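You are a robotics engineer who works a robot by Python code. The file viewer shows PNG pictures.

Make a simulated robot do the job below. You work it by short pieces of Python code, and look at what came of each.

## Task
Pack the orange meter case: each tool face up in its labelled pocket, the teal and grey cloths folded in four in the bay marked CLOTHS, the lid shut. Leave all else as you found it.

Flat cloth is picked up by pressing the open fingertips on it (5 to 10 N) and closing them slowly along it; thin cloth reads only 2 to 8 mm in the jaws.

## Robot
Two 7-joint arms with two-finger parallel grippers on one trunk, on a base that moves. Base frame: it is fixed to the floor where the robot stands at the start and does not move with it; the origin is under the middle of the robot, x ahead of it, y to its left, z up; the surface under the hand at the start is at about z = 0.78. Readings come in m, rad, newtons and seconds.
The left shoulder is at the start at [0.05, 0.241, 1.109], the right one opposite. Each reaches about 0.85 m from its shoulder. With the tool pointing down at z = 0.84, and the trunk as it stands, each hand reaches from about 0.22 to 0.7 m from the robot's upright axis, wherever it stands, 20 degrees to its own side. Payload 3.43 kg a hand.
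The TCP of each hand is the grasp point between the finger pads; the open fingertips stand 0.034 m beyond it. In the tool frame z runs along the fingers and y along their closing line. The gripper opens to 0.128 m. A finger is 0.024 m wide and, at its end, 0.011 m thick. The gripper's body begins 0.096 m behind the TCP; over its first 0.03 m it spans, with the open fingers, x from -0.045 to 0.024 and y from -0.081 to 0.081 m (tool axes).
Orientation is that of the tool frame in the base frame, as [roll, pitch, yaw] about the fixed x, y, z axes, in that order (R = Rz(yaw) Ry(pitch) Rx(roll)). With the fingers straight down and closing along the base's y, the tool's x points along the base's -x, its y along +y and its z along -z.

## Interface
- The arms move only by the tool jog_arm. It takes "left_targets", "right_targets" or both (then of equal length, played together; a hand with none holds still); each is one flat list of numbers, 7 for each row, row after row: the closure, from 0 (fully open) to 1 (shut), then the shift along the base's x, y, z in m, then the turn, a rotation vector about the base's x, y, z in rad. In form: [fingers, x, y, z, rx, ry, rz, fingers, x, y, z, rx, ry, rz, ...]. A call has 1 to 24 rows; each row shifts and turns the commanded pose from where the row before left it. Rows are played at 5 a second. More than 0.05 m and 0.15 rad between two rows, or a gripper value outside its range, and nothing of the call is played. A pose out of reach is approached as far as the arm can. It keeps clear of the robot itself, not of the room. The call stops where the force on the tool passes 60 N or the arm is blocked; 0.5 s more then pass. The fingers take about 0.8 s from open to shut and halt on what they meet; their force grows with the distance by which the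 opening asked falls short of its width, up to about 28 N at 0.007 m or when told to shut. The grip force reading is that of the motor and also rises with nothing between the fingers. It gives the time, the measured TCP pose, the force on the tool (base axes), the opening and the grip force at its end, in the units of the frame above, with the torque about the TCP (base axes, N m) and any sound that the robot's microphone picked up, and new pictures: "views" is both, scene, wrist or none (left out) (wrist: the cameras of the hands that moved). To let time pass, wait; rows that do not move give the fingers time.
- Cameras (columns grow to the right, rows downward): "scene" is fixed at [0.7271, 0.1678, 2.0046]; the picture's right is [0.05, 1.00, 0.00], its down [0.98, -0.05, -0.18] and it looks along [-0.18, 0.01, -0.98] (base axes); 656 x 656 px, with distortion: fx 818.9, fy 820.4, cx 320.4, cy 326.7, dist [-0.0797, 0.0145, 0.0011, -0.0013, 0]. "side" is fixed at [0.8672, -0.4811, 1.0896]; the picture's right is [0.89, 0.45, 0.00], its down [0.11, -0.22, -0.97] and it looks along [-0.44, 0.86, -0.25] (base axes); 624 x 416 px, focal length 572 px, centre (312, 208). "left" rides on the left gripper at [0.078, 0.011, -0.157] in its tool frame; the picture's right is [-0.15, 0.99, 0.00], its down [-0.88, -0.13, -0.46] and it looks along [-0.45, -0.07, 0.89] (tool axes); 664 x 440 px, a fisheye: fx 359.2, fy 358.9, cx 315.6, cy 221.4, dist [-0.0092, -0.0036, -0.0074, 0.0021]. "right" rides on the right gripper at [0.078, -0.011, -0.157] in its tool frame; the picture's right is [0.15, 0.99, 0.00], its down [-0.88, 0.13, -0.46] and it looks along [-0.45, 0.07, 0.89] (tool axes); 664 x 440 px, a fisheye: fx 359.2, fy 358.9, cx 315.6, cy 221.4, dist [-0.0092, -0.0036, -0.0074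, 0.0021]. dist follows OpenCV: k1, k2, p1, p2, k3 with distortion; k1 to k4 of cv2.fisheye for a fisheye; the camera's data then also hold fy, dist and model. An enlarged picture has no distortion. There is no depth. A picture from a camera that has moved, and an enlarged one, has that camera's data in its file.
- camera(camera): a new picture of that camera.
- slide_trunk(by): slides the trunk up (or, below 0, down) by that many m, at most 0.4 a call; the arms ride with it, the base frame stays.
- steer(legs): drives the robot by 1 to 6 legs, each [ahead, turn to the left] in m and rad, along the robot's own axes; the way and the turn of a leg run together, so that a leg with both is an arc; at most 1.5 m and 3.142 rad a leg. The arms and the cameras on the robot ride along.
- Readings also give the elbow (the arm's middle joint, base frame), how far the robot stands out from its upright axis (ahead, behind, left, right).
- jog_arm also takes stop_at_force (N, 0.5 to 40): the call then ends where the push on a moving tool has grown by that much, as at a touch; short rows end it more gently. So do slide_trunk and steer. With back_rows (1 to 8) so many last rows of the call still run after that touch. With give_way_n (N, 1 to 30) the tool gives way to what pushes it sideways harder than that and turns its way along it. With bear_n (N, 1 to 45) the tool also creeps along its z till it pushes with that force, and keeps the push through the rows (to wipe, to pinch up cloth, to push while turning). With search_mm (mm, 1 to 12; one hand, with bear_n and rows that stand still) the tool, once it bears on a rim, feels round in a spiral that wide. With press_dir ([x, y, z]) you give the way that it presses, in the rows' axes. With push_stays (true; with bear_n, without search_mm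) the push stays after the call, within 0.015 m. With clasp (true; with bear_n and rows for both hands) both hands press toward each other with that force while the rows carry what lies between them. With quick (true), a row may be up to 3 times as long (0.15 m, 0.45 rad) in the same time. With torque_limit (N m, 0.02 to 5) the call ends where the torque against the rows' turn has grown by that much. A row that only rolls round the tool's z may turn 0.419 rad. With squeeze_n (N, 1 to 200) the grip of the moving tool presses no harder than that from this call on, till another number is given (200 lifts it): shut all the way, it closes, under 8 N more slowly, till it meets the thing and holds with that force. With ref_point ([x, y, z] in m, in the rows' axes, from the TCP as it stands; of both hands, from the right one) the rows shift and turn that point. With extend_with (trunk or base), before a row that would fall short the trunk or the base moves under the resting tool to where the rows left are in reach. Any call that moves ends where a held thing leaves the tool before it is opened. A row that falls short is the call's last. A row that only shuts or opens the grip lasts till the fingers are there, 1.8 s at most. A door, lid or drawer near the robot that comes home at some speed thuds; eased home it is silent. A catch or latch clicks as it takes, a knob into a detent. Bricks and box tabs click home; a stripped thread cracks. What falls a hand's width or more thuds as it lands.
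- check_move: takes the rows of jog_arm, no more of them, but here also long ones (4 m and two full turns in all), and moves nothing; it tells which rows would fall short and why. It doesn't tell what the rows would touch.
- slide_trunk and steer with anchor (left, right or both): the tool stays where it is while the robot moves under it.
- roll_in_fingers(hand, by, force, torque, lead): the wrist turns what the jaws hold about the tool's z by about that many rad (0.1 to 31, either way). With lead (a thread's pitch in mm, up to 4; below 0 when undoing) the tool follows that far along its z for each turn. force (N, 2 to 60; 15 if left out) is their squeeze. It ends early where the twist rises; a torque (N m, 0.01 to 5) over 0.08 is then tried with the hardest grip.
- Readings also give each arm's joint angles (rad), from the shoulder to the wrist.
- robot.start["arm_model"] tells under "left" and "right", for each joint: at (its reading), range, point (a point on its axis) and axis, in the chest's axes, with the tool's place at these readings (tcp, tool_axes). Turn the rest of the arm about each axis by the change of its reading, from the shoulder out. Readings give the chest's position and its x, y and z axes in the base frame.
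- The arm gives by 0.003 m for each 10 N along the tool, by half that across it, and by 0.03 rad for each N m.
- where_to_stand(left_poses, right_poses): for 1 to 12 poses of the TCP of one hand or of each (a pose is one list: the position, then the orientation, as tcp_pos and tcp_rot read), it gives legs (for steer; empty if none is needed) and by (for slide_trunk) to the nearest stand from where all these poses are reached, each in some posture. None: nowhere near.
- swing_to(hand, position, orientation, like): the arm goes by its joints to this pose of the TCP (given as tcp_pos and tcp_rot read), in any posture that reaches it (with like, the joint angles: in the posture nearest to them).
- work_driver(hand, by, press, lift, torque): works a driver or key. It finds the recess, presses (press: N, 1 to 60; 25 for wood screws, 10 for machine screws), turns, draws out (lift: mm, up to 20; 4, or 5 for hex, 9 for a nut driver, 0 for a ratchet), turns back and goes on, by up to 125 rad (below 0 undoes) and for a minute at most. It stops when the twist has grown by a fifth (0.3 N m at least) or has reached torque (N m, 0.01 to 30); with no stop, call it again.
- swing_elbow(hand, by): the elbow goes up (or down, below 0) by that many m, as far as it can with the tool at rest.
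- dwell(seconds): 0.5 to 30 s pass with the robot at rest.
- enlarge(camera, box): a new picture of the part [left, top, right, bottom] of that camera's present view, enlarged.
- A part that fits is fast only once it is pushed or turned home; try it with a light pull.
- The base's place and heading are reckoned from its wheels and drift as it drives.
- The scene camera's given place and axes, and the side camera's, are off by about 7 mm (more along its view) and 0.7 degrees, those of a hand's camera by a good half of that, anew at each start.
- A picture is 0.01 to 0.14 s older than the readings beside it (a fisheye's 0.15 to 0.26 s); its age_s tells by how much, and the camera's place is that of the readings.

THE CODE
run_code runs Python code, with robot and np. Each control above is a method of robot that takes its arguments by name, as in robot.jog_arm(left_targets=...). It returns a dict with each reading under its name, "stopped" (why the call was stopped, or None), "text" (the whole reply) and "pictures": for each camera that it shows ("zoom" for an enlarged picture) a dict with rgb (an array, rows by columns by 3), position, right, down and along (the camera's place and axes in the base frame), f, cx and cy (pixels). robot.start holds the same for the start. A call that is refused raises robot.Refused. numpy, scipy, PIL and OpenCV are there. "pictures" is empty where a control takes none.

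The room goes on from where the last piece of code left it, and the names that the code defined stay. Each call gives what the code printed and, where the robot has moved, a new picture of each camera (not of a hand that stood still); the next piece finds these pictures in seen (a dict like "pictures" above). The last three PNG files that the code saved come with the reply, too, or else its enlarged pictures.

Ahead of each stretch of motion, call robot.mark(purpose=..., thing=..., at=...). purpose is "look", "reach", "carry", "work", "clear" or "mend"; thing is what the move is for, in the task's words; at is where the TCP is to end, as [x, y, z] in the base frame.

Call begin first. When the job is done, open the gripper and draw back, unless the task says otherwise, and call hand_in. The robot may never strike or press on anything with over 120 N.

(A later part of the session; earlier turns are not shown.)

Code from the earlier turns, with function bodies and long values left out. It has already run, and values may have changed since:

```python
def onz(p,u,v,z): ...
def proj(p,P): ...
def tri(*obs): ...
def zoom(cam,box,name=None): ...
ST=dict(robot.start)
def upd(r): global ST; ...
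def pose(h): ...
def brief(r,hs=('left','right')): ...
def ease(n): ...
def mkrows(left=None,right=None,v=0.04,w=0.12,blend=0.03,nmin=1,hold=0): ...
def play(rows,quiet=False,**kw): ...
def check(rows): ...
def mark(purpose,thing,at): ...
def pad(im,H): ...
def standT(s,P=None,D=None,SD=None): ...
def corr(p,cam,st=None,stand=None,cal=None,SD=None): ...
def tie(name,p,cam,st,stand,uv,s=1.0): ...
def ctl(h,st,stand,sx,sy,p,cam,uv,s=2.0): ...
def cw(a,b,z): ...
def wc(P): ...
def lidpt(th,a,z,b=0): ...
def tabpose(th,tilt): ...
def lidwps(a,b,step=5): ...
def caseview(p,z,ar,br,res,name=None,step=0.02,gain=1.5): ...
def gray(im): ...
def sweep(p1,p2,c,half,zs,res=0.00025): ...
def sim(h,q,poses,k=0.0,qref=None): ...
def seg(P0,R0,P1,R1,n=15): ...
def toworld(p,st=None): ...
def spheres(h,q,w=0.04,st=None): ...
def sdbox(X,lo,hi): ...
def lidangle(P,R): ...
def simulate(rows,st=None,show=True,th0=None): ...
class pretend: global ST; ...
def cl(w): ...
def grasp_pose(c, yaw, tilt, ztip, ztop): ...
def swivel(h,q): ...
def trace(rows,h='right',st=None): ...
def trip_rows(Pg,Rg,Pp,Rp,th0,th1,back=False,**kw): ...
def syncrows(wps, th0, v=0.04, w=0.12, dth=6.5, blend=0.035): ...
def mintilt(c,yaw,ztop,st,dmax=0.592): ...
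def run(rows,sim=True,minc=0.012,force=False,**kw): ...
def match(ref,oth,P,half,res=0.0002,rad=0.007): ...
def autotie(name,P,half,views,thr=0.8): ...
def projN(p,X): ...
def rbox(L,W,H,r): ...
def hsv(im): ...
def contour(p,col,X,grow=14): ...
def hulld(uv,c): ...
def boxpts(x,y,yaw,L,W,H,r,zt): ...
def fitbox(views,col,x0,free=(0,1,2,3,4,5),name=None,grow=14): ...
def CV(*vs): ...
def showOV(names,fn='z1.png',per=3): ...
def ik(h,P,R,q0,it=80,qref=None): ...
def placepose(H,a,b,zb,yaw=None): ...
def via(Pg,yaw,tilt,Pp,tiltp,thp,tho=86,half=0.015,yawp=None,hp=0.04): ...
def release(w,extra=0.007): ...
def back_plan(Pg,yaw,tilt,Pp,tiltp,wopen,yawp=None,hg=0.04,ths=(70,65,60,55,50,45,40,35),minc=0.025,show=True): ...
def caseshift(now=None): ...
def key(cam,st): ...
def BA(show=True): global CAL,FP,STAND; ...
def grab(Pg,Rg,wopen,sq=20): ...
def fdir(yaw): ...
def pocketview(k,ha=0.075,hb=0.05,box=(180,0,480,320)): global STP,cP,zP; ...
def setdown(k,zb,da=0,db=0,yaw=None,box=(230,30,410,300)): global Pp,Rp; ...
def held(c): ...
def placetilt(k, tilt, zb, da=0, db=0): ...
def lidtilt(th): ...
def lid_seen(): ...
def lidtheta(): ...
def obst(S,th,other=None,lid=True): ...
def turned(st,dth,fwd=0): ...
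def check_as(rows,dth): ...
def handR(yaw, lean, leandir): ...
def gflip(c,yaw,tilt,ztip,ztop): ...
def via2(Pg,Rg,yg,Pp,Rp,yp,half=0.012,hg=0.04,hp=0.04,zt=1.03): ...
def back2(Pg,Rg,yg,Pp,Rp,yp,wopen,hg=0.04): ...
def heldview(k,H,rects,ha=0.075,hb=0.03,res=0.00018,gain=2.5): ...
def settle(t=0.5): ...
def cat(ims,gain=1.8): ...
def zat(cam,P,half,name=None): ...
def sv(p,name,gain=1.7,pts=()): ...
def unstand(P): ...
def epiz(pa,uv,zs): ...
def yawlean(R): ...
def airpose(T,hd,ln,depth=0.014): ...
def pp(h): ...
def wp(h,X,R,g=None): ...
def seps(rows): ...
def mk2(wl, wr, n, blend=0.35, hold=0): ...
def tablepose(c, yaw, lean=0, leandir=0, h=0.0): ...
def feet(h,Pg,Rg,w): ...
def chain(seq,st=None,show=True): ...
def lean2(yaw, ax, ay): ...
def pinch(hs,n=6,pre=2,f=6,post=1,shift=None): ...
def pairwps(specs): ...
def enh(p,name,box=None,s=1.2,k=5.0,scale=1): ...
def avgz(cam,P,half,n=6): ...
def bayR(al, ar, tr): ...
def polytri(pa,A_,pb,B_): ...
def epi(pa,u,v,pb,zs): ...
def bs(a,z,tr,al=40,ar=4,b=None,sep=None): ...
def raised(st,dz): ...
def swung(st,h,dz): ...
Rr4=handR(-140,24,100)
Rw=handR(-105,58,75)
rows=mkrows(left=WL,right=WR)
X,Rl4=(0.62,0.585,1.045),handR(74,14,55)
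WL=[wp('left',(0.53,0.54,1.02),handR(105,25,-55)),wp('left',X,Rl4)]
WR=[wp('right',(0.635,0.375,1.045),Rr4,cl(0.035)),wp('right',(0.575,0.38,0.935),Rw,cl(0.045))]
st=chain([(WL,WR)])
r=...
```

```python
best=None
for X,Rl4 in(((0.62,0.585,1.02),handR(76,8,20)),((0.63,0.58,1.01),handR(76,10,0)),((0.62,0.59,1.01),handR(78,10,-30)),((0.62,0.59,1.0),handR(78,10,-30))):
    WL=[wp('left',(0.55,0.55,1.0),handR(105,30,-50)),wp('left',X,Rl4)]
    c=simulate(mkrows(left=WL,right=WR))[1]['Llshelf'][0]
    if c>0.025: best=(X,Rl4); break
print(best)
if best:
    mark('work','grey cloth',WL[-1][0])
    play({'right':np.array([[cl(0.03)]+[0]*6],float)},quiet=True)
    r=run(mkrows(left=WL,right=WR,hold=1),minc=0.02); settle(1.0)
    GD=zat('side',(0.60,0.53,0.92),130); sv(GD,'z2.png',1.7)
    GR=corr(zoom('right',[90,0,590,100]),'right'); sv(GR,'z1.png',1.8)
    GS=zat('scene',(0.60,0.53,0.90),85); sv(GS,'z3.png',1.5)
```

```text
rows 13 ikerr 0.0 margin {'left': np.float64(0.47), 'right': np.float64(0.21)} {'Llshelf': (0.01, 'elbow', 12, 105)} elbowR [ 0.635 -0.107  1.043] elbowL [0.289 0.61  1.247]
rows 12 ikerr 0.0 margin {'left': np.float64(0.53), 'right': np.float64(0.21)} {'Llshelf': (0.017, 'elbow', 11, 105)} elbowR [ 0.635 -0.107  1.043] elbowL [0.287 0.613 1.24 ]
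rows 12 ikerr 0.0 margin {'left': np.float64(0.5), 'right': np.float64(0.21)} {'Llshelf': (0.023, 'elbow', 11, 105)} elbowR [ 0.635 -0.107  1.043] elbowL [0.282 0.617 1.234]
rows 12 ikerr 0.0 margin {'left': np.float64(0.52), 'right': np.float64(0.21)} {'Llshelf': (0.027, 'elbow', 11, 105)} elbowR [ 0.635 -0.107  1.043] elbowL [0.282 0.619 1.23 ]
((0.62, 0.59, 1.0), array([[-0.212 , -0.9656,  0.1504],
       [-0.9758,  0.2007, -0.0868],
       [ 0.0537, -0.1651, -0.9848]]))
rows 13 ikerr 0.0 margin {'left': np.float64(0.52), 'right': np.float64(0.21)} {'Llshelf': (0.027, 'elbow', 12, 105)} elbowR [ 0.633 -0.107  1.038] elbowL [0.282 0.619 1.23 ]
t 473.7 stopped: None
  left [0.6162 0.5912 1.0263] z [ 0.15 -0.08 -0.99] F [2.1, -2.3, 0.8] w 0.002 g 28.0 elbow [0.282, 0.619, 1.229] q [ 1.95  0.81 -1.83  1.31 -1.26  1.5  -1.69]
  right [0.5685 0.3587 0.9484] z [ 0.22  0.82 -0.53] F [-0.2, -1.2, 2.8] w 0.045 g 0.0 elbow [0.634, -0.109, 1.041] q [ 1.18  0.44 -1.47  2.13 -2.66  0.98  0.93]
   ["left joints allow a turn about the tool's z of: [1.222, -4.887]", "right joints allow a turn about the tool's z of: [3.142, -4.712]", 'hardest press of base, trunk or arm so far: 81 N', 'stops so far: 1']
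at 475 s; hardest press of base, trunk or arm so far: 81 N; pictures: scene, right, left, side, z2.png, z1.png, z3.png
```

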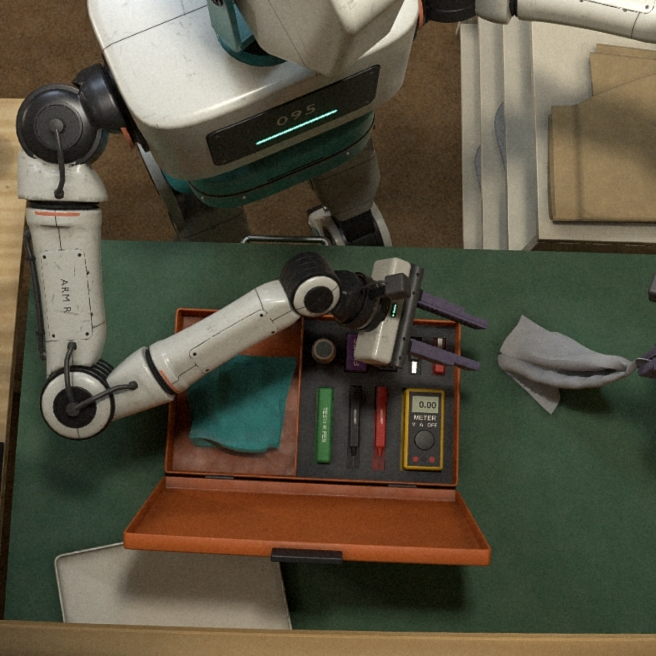

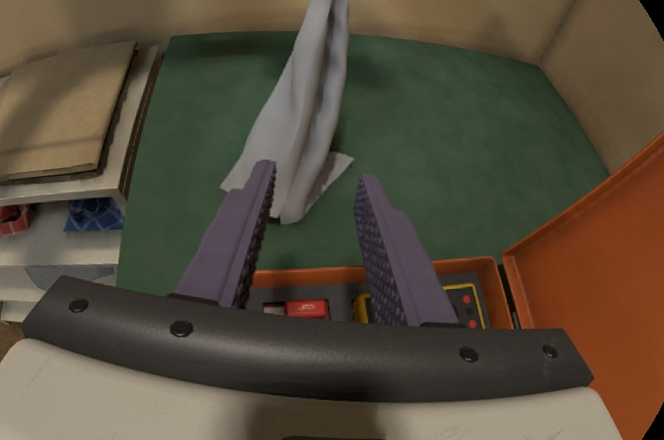

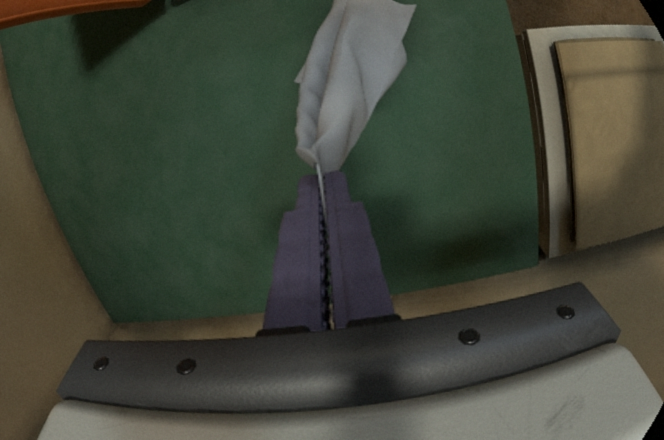

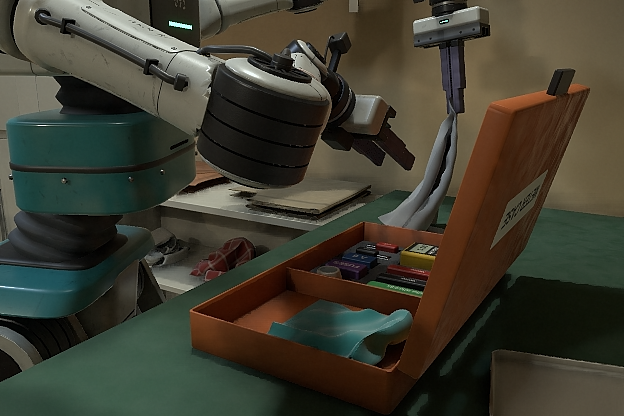

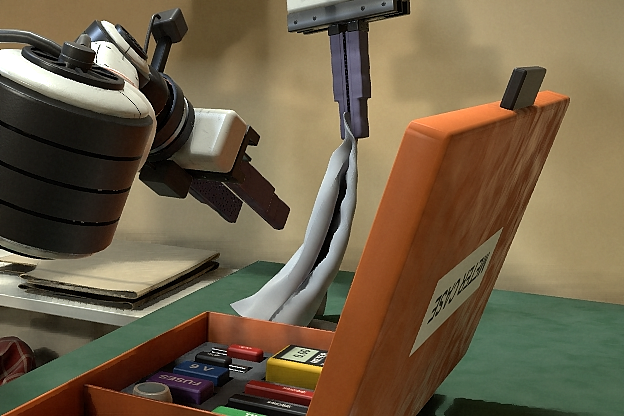

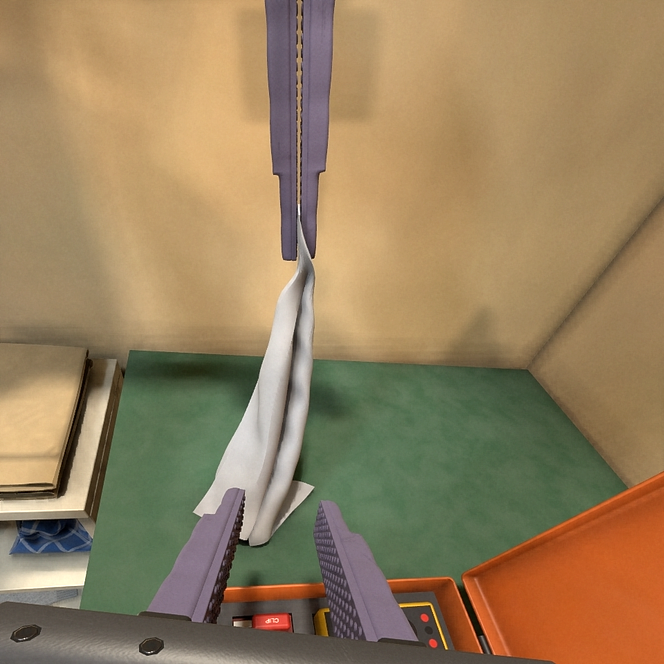

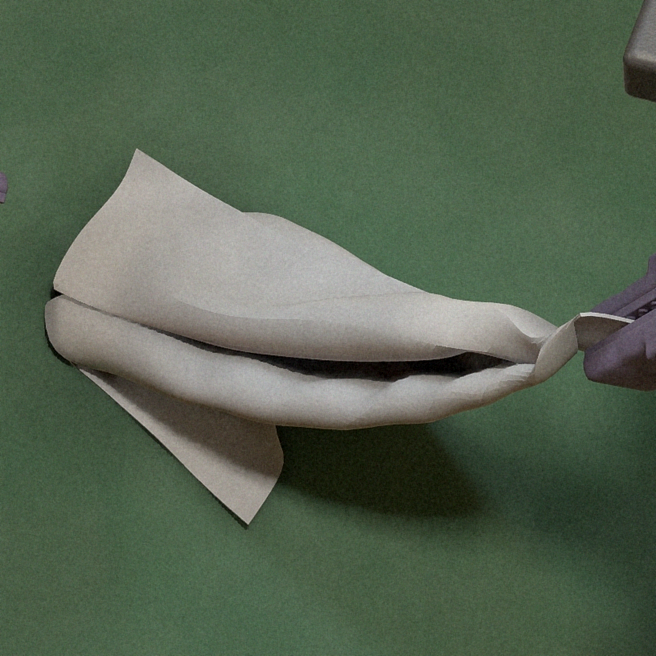

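```python
print('Kn',tri((GS,136,149),(GR,193,512),(GD,230,303)),'Kf',tri((GS,248,525),(GR,314,486)),pp('left'))
A1=avgz('right',(0.60,0.56,0.93),62,3); sv(A1,'z1.png',1.9)
A2=avgz('left',(0.59,0.53,0.87),95,3); sv(A2,'z2.png',2.2); enh(A2,'z3.png',k=2.5,s=0.9)
```

```text
Kn (array([0.5134, 0.4833, 0.8091]), [0.0005, 0.0015, 0.0011]) Kf (array([0.6627, 0.5219, 0.788 ]), [0.0008, 0.0008]) [0.6199 0.5891 1.0008]
at 475 s; hardest press of base, trunk or arm so far: 81 N; pictures: z1.png, z2.png, z3.png
```

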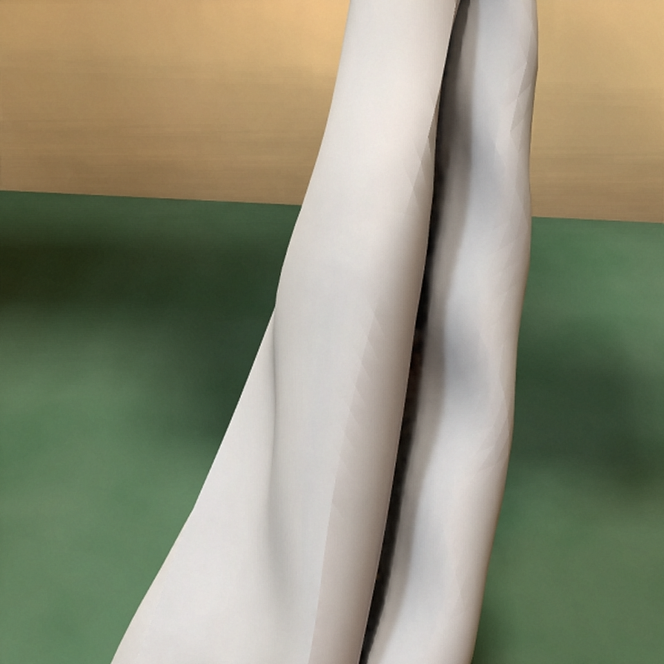

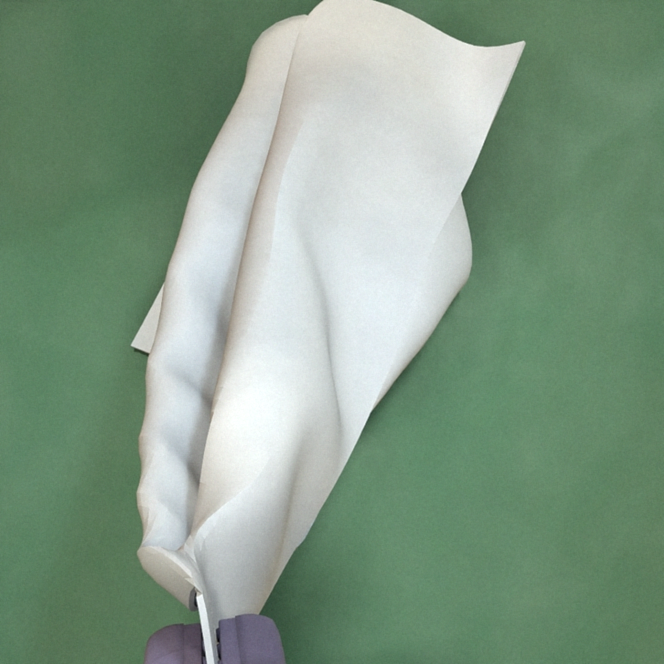

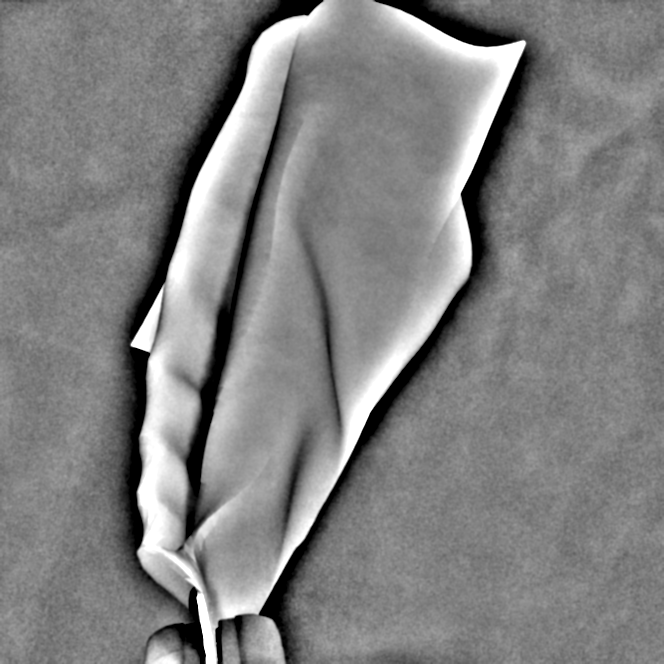

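```python
for dz in(-0.07,-0.11):
  for X,Rl5 in(((0.62,0.57,1.10),handR(80,22,60)),((0.64,0.57,1.10),handR(85,30,45)),((0.62,0.55,1.10),handR(85,35,60))):
    st=chain([([wp('left',X,Rl5)],None)],swung(ST,'left',dz)); print(dz,np.round(st['left_joint angles'],2))
```

```text
rows 5 ikerr 0.0 margin {'left': np.float64(0.25)} {'Llshelf': (-0.026, 'fore', 4, 105)} elbowR [ 0.635 -0.108  1.042] elbowL [0.299 0.594 1.272]
-0.07 [ 2.09  0.69 -1.72  1.49 -1.57  1.73 -1.39]
rows 6 ikerr 0.0 margin {'left': np.float64(0.28)} {'Llshelf': (-0.009, 'fore', 5, 105)} elbowR [ 0.635 -0.108  1.042] elbowL [0.291 0.611 1.24 ]
-0.07 [ 1.96  0.76 -1.54  1.64 -1.77  1.69 -1.22]
rows 7 ikerr 0.0 margin {'left': np.float64(0.28)} {'Llshelf': (-0.025, 'elbow', 6, 105)} elbowR [ 0.635 -0.108  1.042] elbowL [0.297 0.59  1.282]
-0.07 [ 2.14  0.67 -1.78  1.74 -1.73  1.71 -1.08]
rows 5 ikerr 0.0 margin {'left': np.float64(0.13)} {'Llshelf': (-0.023, 'fore', 4, 105)} elbowR [ 0.635 -0.108  1.042] elbowL [0.303 0.596 1.262]
-0.11 [ 2.05  0.69 -1.65  1.49 -1.61  1.77 -1.39]
rows 6 ikerr 0.0 margin {'left': np.float64(0.15)} {'Llshelf': (-0.008, 'fore', 5, 105)} elbowR [ 0.635 -0.108  1.042] elbowL [0.293 0.612 1.235]
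-0.11 [ 1.94  0.76 -1.51  1.64 -1.79  1.7  -1.23]
rows 7 ikerr 0.0 margin {'left': np.float64(0.15)} {'Llshelf': (-0.022, 'elbow', 6, 105)} elbowR [ 0.635 -0.108  1.042] elbowL [0.298 0.591 1.279]
-0.11 [ 2.12  0.68 -1.76  1.74 -1.74  1.72 -1.08]
at 475 s; hardest press of base, trunk or arm so far: 81 N; pictures: none, as the robot has not moved
```

```python
for uv in[(248,525),(160,443),(78,368),(268,495),(283,460),(276,428)]: print(uv,onz(GS,*uv,0.785).round(4))
B1=avgz('right',(0.62,0.50,0.80),70,3); sv(B1,'z1.png',1.8,[(x,y,0.785) for x in(0.60,0.62,0.64,0.66) for y in(0.48,0.5,0.52)])
B2=zat('scene',(0.62,0.50,0.79),45); sv(B2,'z2.png',1.7,[(x,y,0.785) for x in(0.60,0.62,0.64,0.66) for y in(0.48,0.5,0.52)])
print('roll'); polytri(GS,[(46,330),(80,365),(150,390),(220,412),(300,427),(400,424)],GR,[(262,545),(275,520),(292,480),(303,440),(310,380),(314,300)])
```

```text
(248, 525) [0.6631 0.5222 0.785 ]
(160, 443) [0.6292 0.4898 0.785 ]
(78, 368) [0.5978 0.4594 0.785 ]
(268, 495) [0.6516 0.5312 0.785 ]
(283, 460) [0.6379 0.5385 0.785 ]
(276, 428) [0.625  0.5369 0.785 ]
roll
(46, 330) [0.5846 0.4425 0.8073] 0.0
(80, 365) [0.591  0.4723 0.7379] 0.0007
(150, 390) [0.6087 0.4849 0.7952] 0.0
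(220, 412) [0.6223 0.5    0.8369] 0.0001
(300, 427) [0.632  0.5207 0.8666] 0.0002
(400, 424) [0.6357 0.5442 0.9072] 0.0001
at 475 s; hardest press of base, trunk or arm so far: 81 N; pictures: z1.png, z2.png
```

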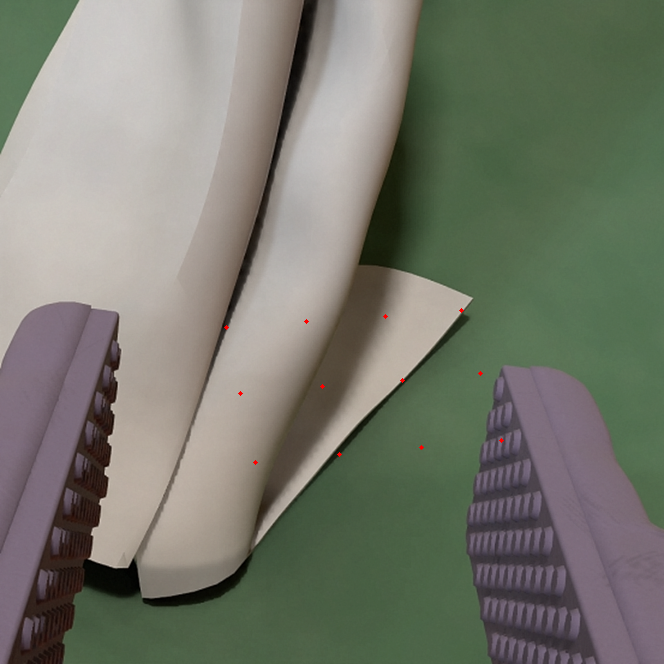

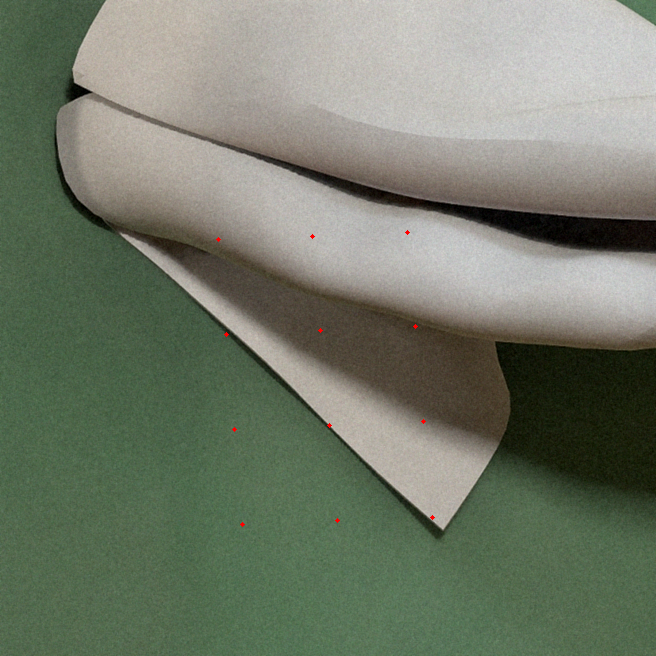

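```python
polytri(B1,[(472,298),(440,281),(410,270),(380,265),(360,266)],B2,[(443,530),(480,480),(505,435),(510,400),(500,365),(495,342)])
D1=avgz('side',(0.61,0.53,0.86),55,4); sv(D1,'z1.png',2.2)
enh(D1,'z2.png',k=2.5,s=0.9)
S1=avgz('scene',(0.61,0.57,0.95),40,4); sv(S1,'z3.png',1.7)
```

```text
(472, 298) [0.6629 0.5217 0.7872] 0.0001
(440, 281) [0.6558 0.5277 0.7874] 0.0
(410, 270) [0.6493 0.5328 0.7863] 0.0
(380, 265) [0.6431 0.5377 0.7832] 0.0001
(360, 266) [0.6384 0.5393 0.7815] 0.0
at 475 s; hardest press of base, trunk or arm so far: 81 N; pictures: z1.png, z2.png, z3.png
```

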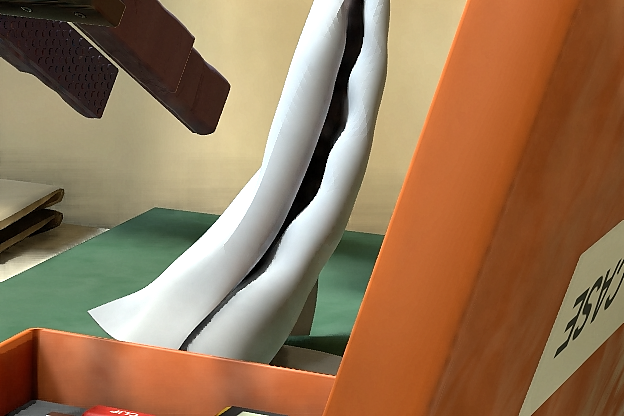

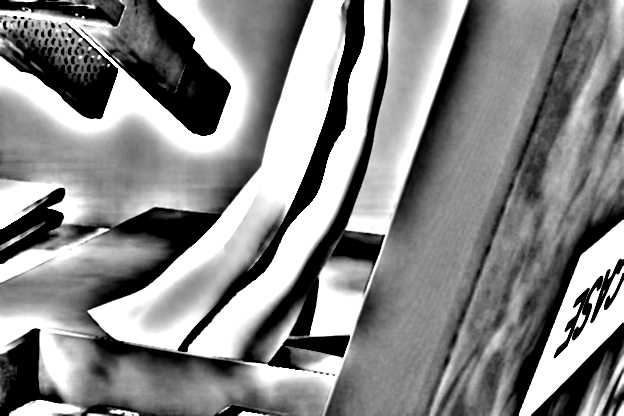

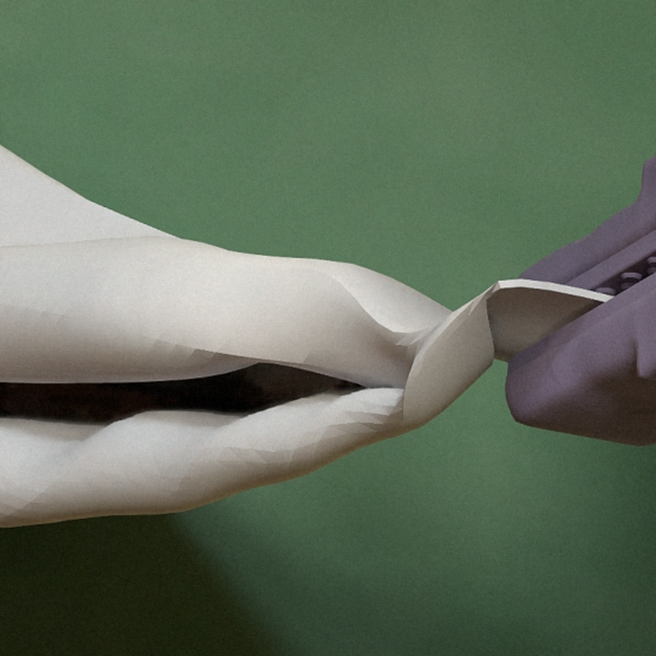

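```python
Rl6=handR(135,18,-10)
WL=[wp('left',(0.62,0.65,0.965),handR(105,14,-20)),wp('left',(0.615,0.695,0.905),Rl6)]
Rr6=handR(-115,25,65)
WR=[wp('right',(0.53,0.455,0.885),Rr6,cl(0.042))]
mark('work','grey cloth',WL[-1][0])
r=run(mkrows(left=WL,right=WR,hold=1),minc=0.02); settle(0.6)
B1=avgz('right',(0.55,0.53,0.80),130,2); sv(B1,'z1.png',1.9)
B2=zat('scene',(0.56,0.54,0.80),85); sv(B2,'z2.png',1.6)
D1=zat('side',(0.56,0.54,0.83),70); sv(D1,'z3.png',2.0)
```

```text
rows 11 ikerr 0.0 margin {'left': np.float64(0.52), 'right': np.float64(0.22)} {'Llshelf': (0.031, 'elbow', 0, 105)} elbowR [0.591 0.078 1.107] elbowL [0.245 0.641 1.184]
t 477.4 stopped: None
  left [0.6071 0.6967 0.9294] z [ 0.31 -0.05 -0.95] F [2.5, -3.4, 3.1] w 0.002 g 28.3 elbow [0.243, 0.641, 1.186] q [ 1.81  0.98 -1.94  1.23 -1.28  1.15 -0.98]
  right [0.5256 0.4446 0.9089] z [ 0.18  0.38 -0.91] F [-1.4, -3.3, 0.7] w 0.042 g 0.0 elbow [0.59, 0.075, 1.089] q [ 1.36 -0.18 -1.46  1.47 -2.12  1.41  0.87]
   ["left joints allow a turn about the tool's z of: [1.92, -4.014]", "right joints allow a turn about the tool's z of: [2.094, -4.014]", 'hardest press of base, trunk or arm so far: 81 N', 'stops so far: 1']
at 478 s; hardest press of base, trunk or arm so far: 81 N; pictures: scene, right, left, side, z1.png, z2.png, z3.png
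```

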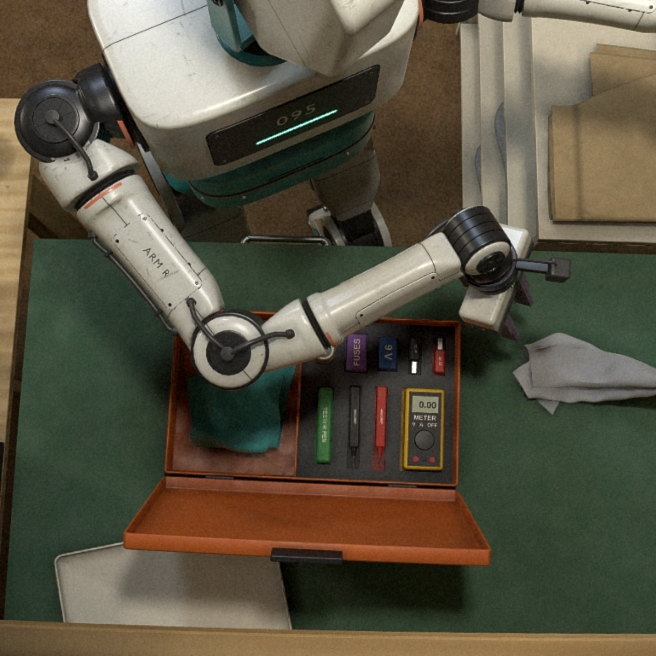

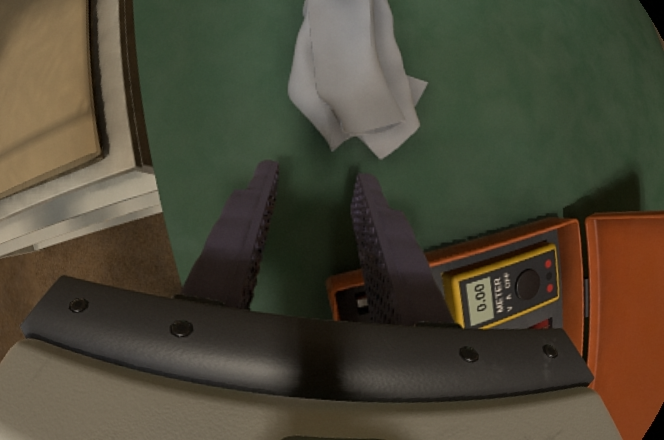

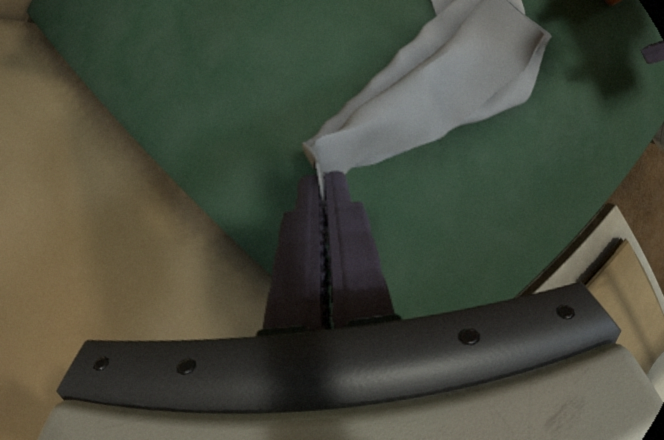

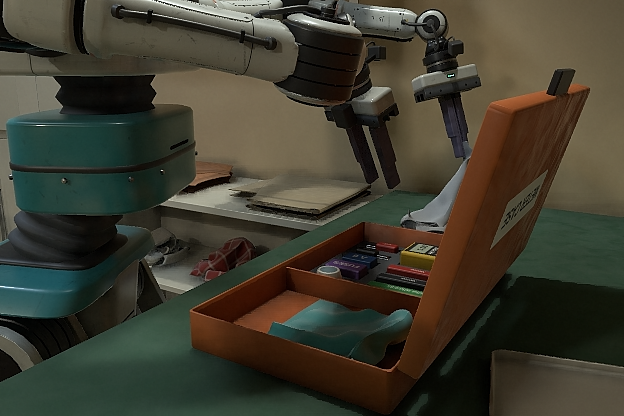

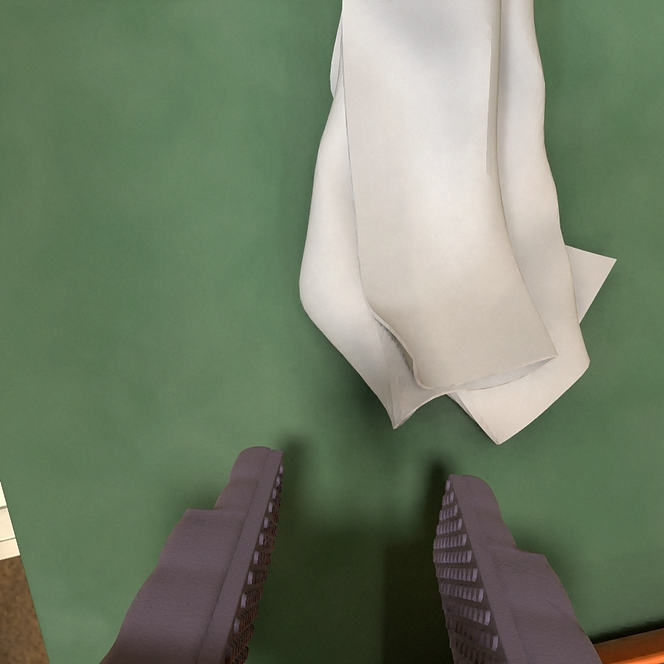

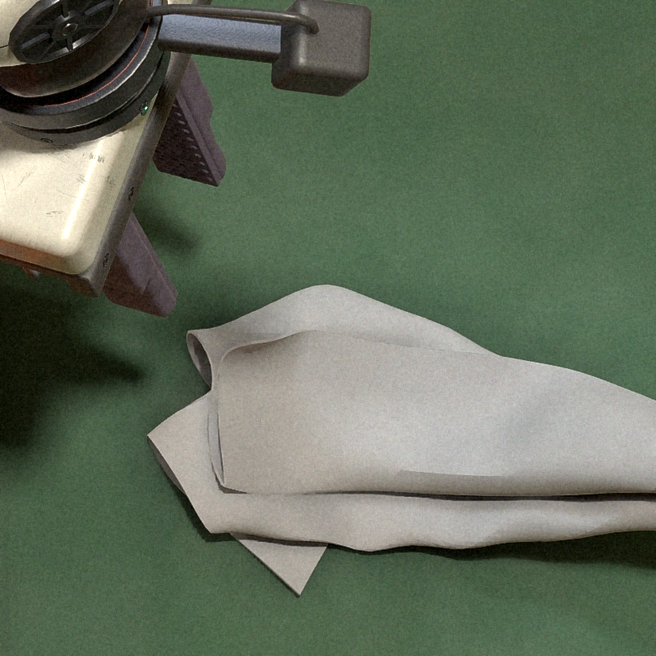

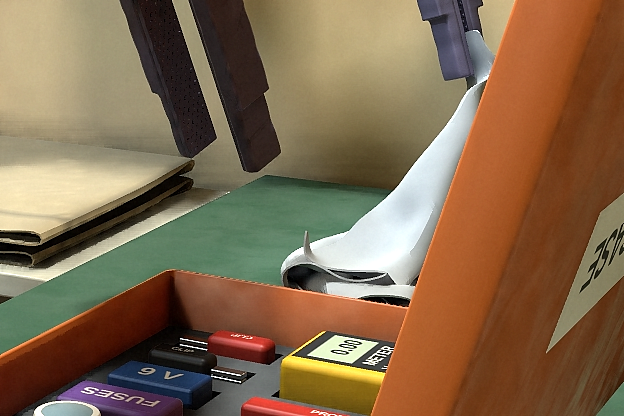

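```python
B3=avgz('right',(0.565,0.49,0.815),50,3); sv(B3,'z1.png',1.8)
B4=avgz('scene',(0.565,0.49,0.815),28,3); sv(B4,'z2.png',1.7)
D2=avgz('side',(0.565,0.49,0.815),28,3); sv(D2,'z3.png',2.0)
for pb,B_ in((B1,[(362,285),(378,315),(405,350),(420,387)]),(B2,[(222,365),(235,350),(290,338),(310,330)])): polytri(D1,[(306,231)],pb,B_)
```

```text
(306, 231) [0.558  0.5325 0.8181] 0.0002
(306, 231) [0.57   0.4946 0.8283] 0.0003
at 478 s; hardest press of base, trunk or arm so far: 81 N; pictures: z1.png, z2.png, z3.png
```

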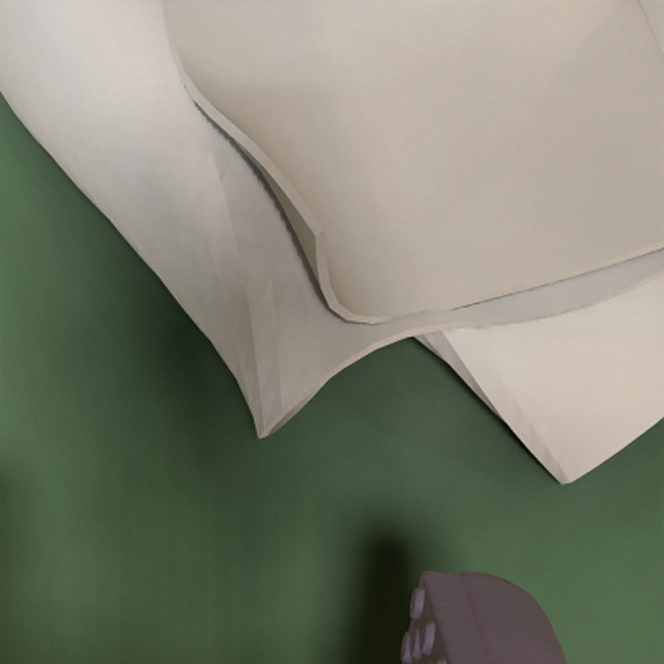

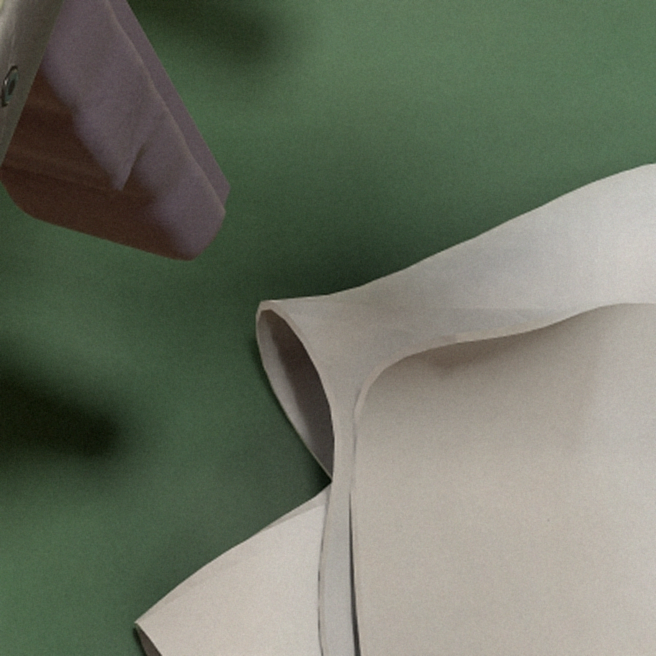

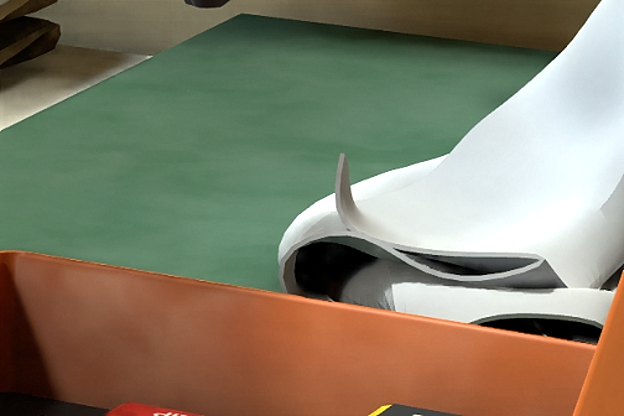

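```python
tip,e=tri((B3,320,235),(D2,343,154)); print('tip',tip,e,proj(B4,tip))
polytri(B3,[(322,270),(330,305),(355,321),(400,317),(480,300)],D2,[(343,154),(338,190),(343,218),(365,235),(400,250),(470,256),(540,258)])
polytri(B3,[(290,195),(255,152),(215,115),(188,85)],B4,[(445,345),(500,335),(560,320),(600,305),(650,304)])
print('fold tip',tri((B3,262,438),(B4,261,301)))
for hd,ln in((85,35),(90,42),(95,35)):
    R=handR(hd-180,ln,hd); X=tip+[0,0.006,-0.009]
    st=chain([(None,[wp('right',X,R)])]); print(hd,ln,np.round(st['right_joint angles'],2))
```

```text
tip [0.5669 0.5019 0.8261] [0.001, 0.001] [454.8135 335.237 ]
(322, 270) [0.5675 0.4996 0.8165] 0.0005
(330, 305) [0.5688 0.4964 0.8119] 0.0013
(355, 321) [0.5703 0.4932 0.8136] 0.0007
(400, 317) [0.5715 0.4895 0.829 ] 0.0
(480, 300) [0.5865 0.4918 0.8069] 0.0002
(290, 195) [0.566 0.509 0.816] 0.0001
(255, 152) [0.5643 0.516  0.8116] 0.0001
(215, 115) [0.5621 0.5234 0.8052] 0.0
(188, 85) [0.5604 0.5286 0.8023] 0.0
fold tip (array([0.5572, 0.4851, 0.7968]), [0.0004, 0.0004])
rows 5 ikerr 0.0 margin {'right': np.float64(0.23)} {} elbowR [0.585 0.063 1.048] elbowL [0.243 0.641 1.186]
85 35 [ 1.23 -0.14 -1.52  1.21 -2.1   0.95  0.31]
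rows 6 ikerr 0.0 margin {'right': np.float64(0.24)} {} elbowR [0.595 0.037 1.034] elbowL [0.243 0.641 1.186]
90 42 [ 1.19 -0.06 -1.53  1.28 -2.1   0.8   0.21]
rows 6 ikerr 0.0 margin {'right': np.float64(0.23)} {} elbowR [0.585 0.061 1.045] elbowL [0.243 0.641 1.186]
95 35 [ 1.22 -0.14 -1.48  1.14 -1.94  0.94 -0.01]
at 478 s; hardest press of base, trunk or arm so far: 81 N; pictures: none, as the robot has not moved
```

```python
Pk,Rk=tablepose((0.568,0.5035),-85,27,92,0.0215)
mark('reach','grey cloth',Pk)
r=run(mkrows(right=[(Pk+[0,-0.008,0.04],Rk,cl(0.024)),(Pk,Rk)],v=0.025,blend=0.012,hold=1),minc=0.02)
B3=zat('right',(0.567,0.50,0.815),70); sv(B3,'z1.png',1.9)
D2=zat('side',(0.565,0.49,0.815),35); sv(D2,'z2.png',2.0)
```

```text
rows 9 ikerr 0.0 margin {'right': np.float64(0.17)} {} elbowR [0.574 0.086 1.065] elbowL [0.243 0.641 1.186]
t 480.0 stopped: None
  right [0.5688 0.4898 0.8385] z [-0.02  0.45 -0.89] F [-1.9, -1.2, 3.0] w 0.023 g 0.0 elbow [0.574, 0.083, 1.06] q [ 1.26 -0.22 -1.48  1.05 -1.93  1.09 -0.02]
   ["right joints allow a turn about the tool's z of: [2.618, -2.967]", 'hardest press of base, trunk or arm so far: 81 N', 'stops so far: 1']
at 480 s; hardest press of base, trunk or arm so far: 81 N; pictures: scene, right, side, z1.png, z2.png
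```

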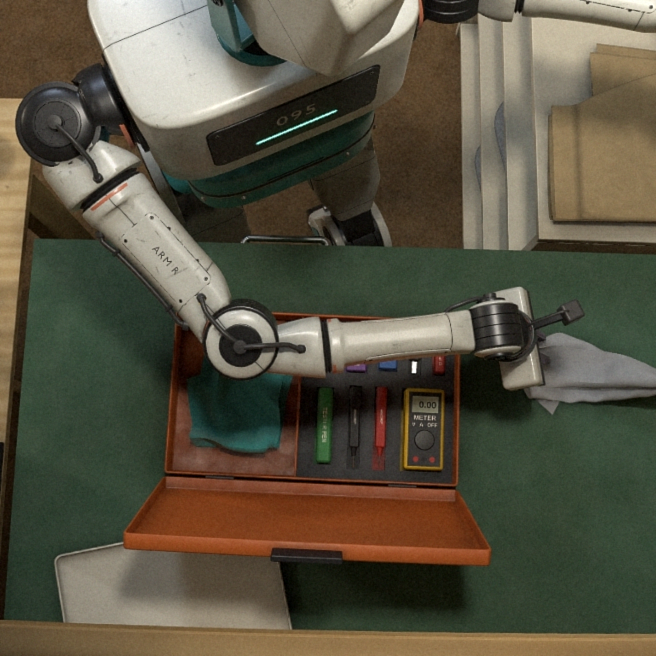

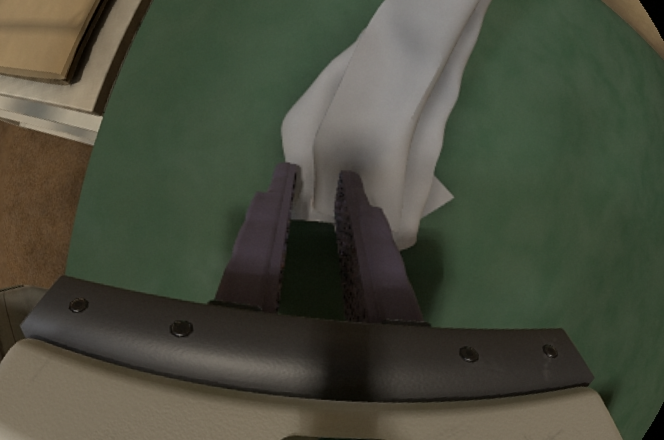

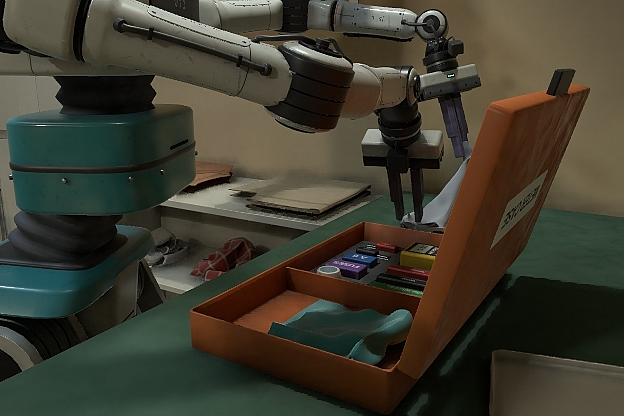

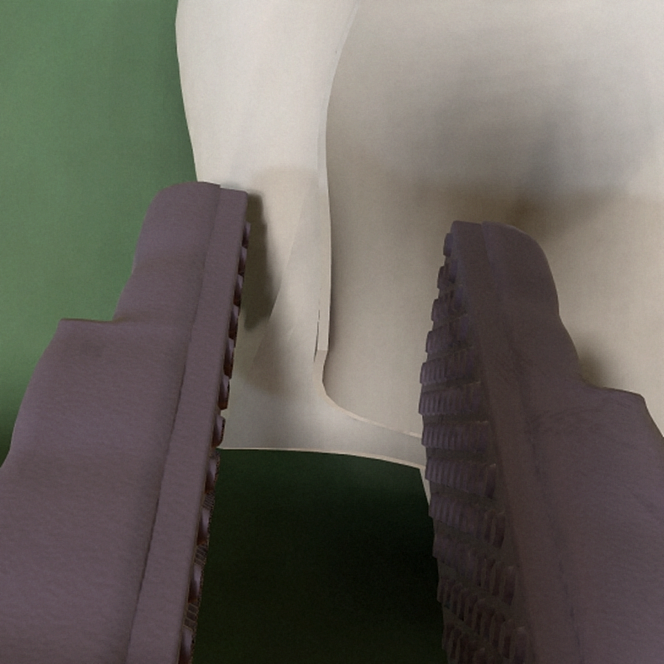

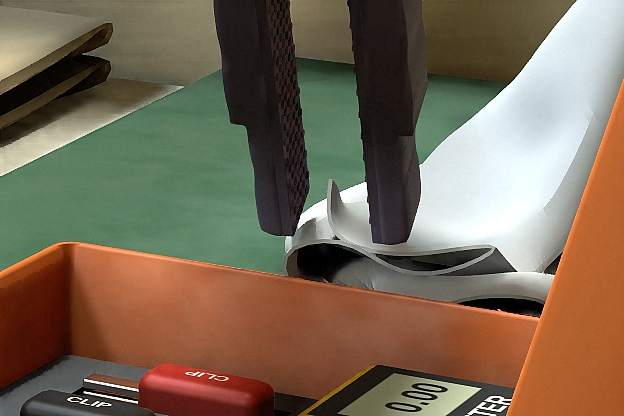

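```python
r=play({'right':np.array([[cl(0.012),0,0.0005,-0.002,0,0,0],[1]+[0]*6,[1]+[0]*6],float)},squeeze_n=200)
Rlh=handR(178,42,-10); Rrh=handR(-95,40,72)
WL=[wp('left',(0.635,0.695,0.955),handR(155,28,-10)),wp('left',(0.70,0.69,1.04),Rlh)]
WR=[wp('right',(0.60,0.485,0.93),handR(-88,32,85)),wp('right',(0.70,0.46,1.04),Rrh)]
rows=mk2(WL,WR,12,hold=1); print(seps(rows))
if ST['right_width']>0.0008:
    mark('work','grey cloth',WR[-1][0]); r=run(rows,minc=0.02); settle(1.0)
B1=corr(zoom('right',[90,0,590,440]),'right'); sv(B1,'z1.png',1.9)
B2=zat('scene',(0.68,0.55,0.92),85); sv(B2,'z2.png',1.6)
L1=corr(zoom('left',[90,0,590,440]),'left'); sv(L1,'z3.png',2.1)
```

```text
t 480.9 stopped: None
  right [0.5686 0.4908 0.8363] z [-0.02  0.45 -0.89] F [-2.0, -1.3, 2.3] w 0.0025 g 28.1 elbow [0.573, 0.084, 1.059] q [ 1.26 -0.22 -1.48  1.04 -1.93  1.09 -0.02]
   ["right joints allow a turn about the tool's z of: [2.443, -2.967]", 'hardest press of base, trunk or arm so far: 81 N', 'stops so far: 1']
[0.217 0.215 0.213 0.213 0.214 0.215 0.217 0.22  0.223 0.226 0.229 0.23
 0.23 ]
rows 13 ikerr 0.0 margin {'left': np.float64(0.63), 'right': np.float64(0.18)} {'Lwall': (0.05, 'body', 9, 105), 'Llshelf': (0.052, 'elbow', 12, 105)} elbowR [0.63  0.015 1.156] elbowL [0.241 0.639 1.205]
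t 483.9 stopped: None
  left [0.6831 0.6931 1.0593] z [ 0.66 -0.12 -0.74] F [2.9, -2.1, 0.3] w 0.002 g 28.0 elbow [0.24, 0.64, 1.202] q [ 1.88  0.98 -1.79  1.16 -1.13  1.   -0.31]
  right [0.695  0.4436 1.06  ] z [ 0.2   0.61 -0.77] F [-2.3, -2.1, 0.2] w 0.0022 g 27.9 elbow [0.631, 0.012, 1.153] q [ 1.57  0.06 -1.25  1.28 -1.89  1.21  0.1 ]
   ["left joints allow a turn about the tool's z of: [2.618, -3.491]", "right joints allow a turn about the tool's z of: [3.142, -3.142]", 'hardest press of base, trunk or arm so far: 81 N', 'stops so far: 1']
at 486 s; hardest press of base, trunk or arm so far: 81 N; pictures: scene, right, left, side, z1.png, z2.png, z3.png
```

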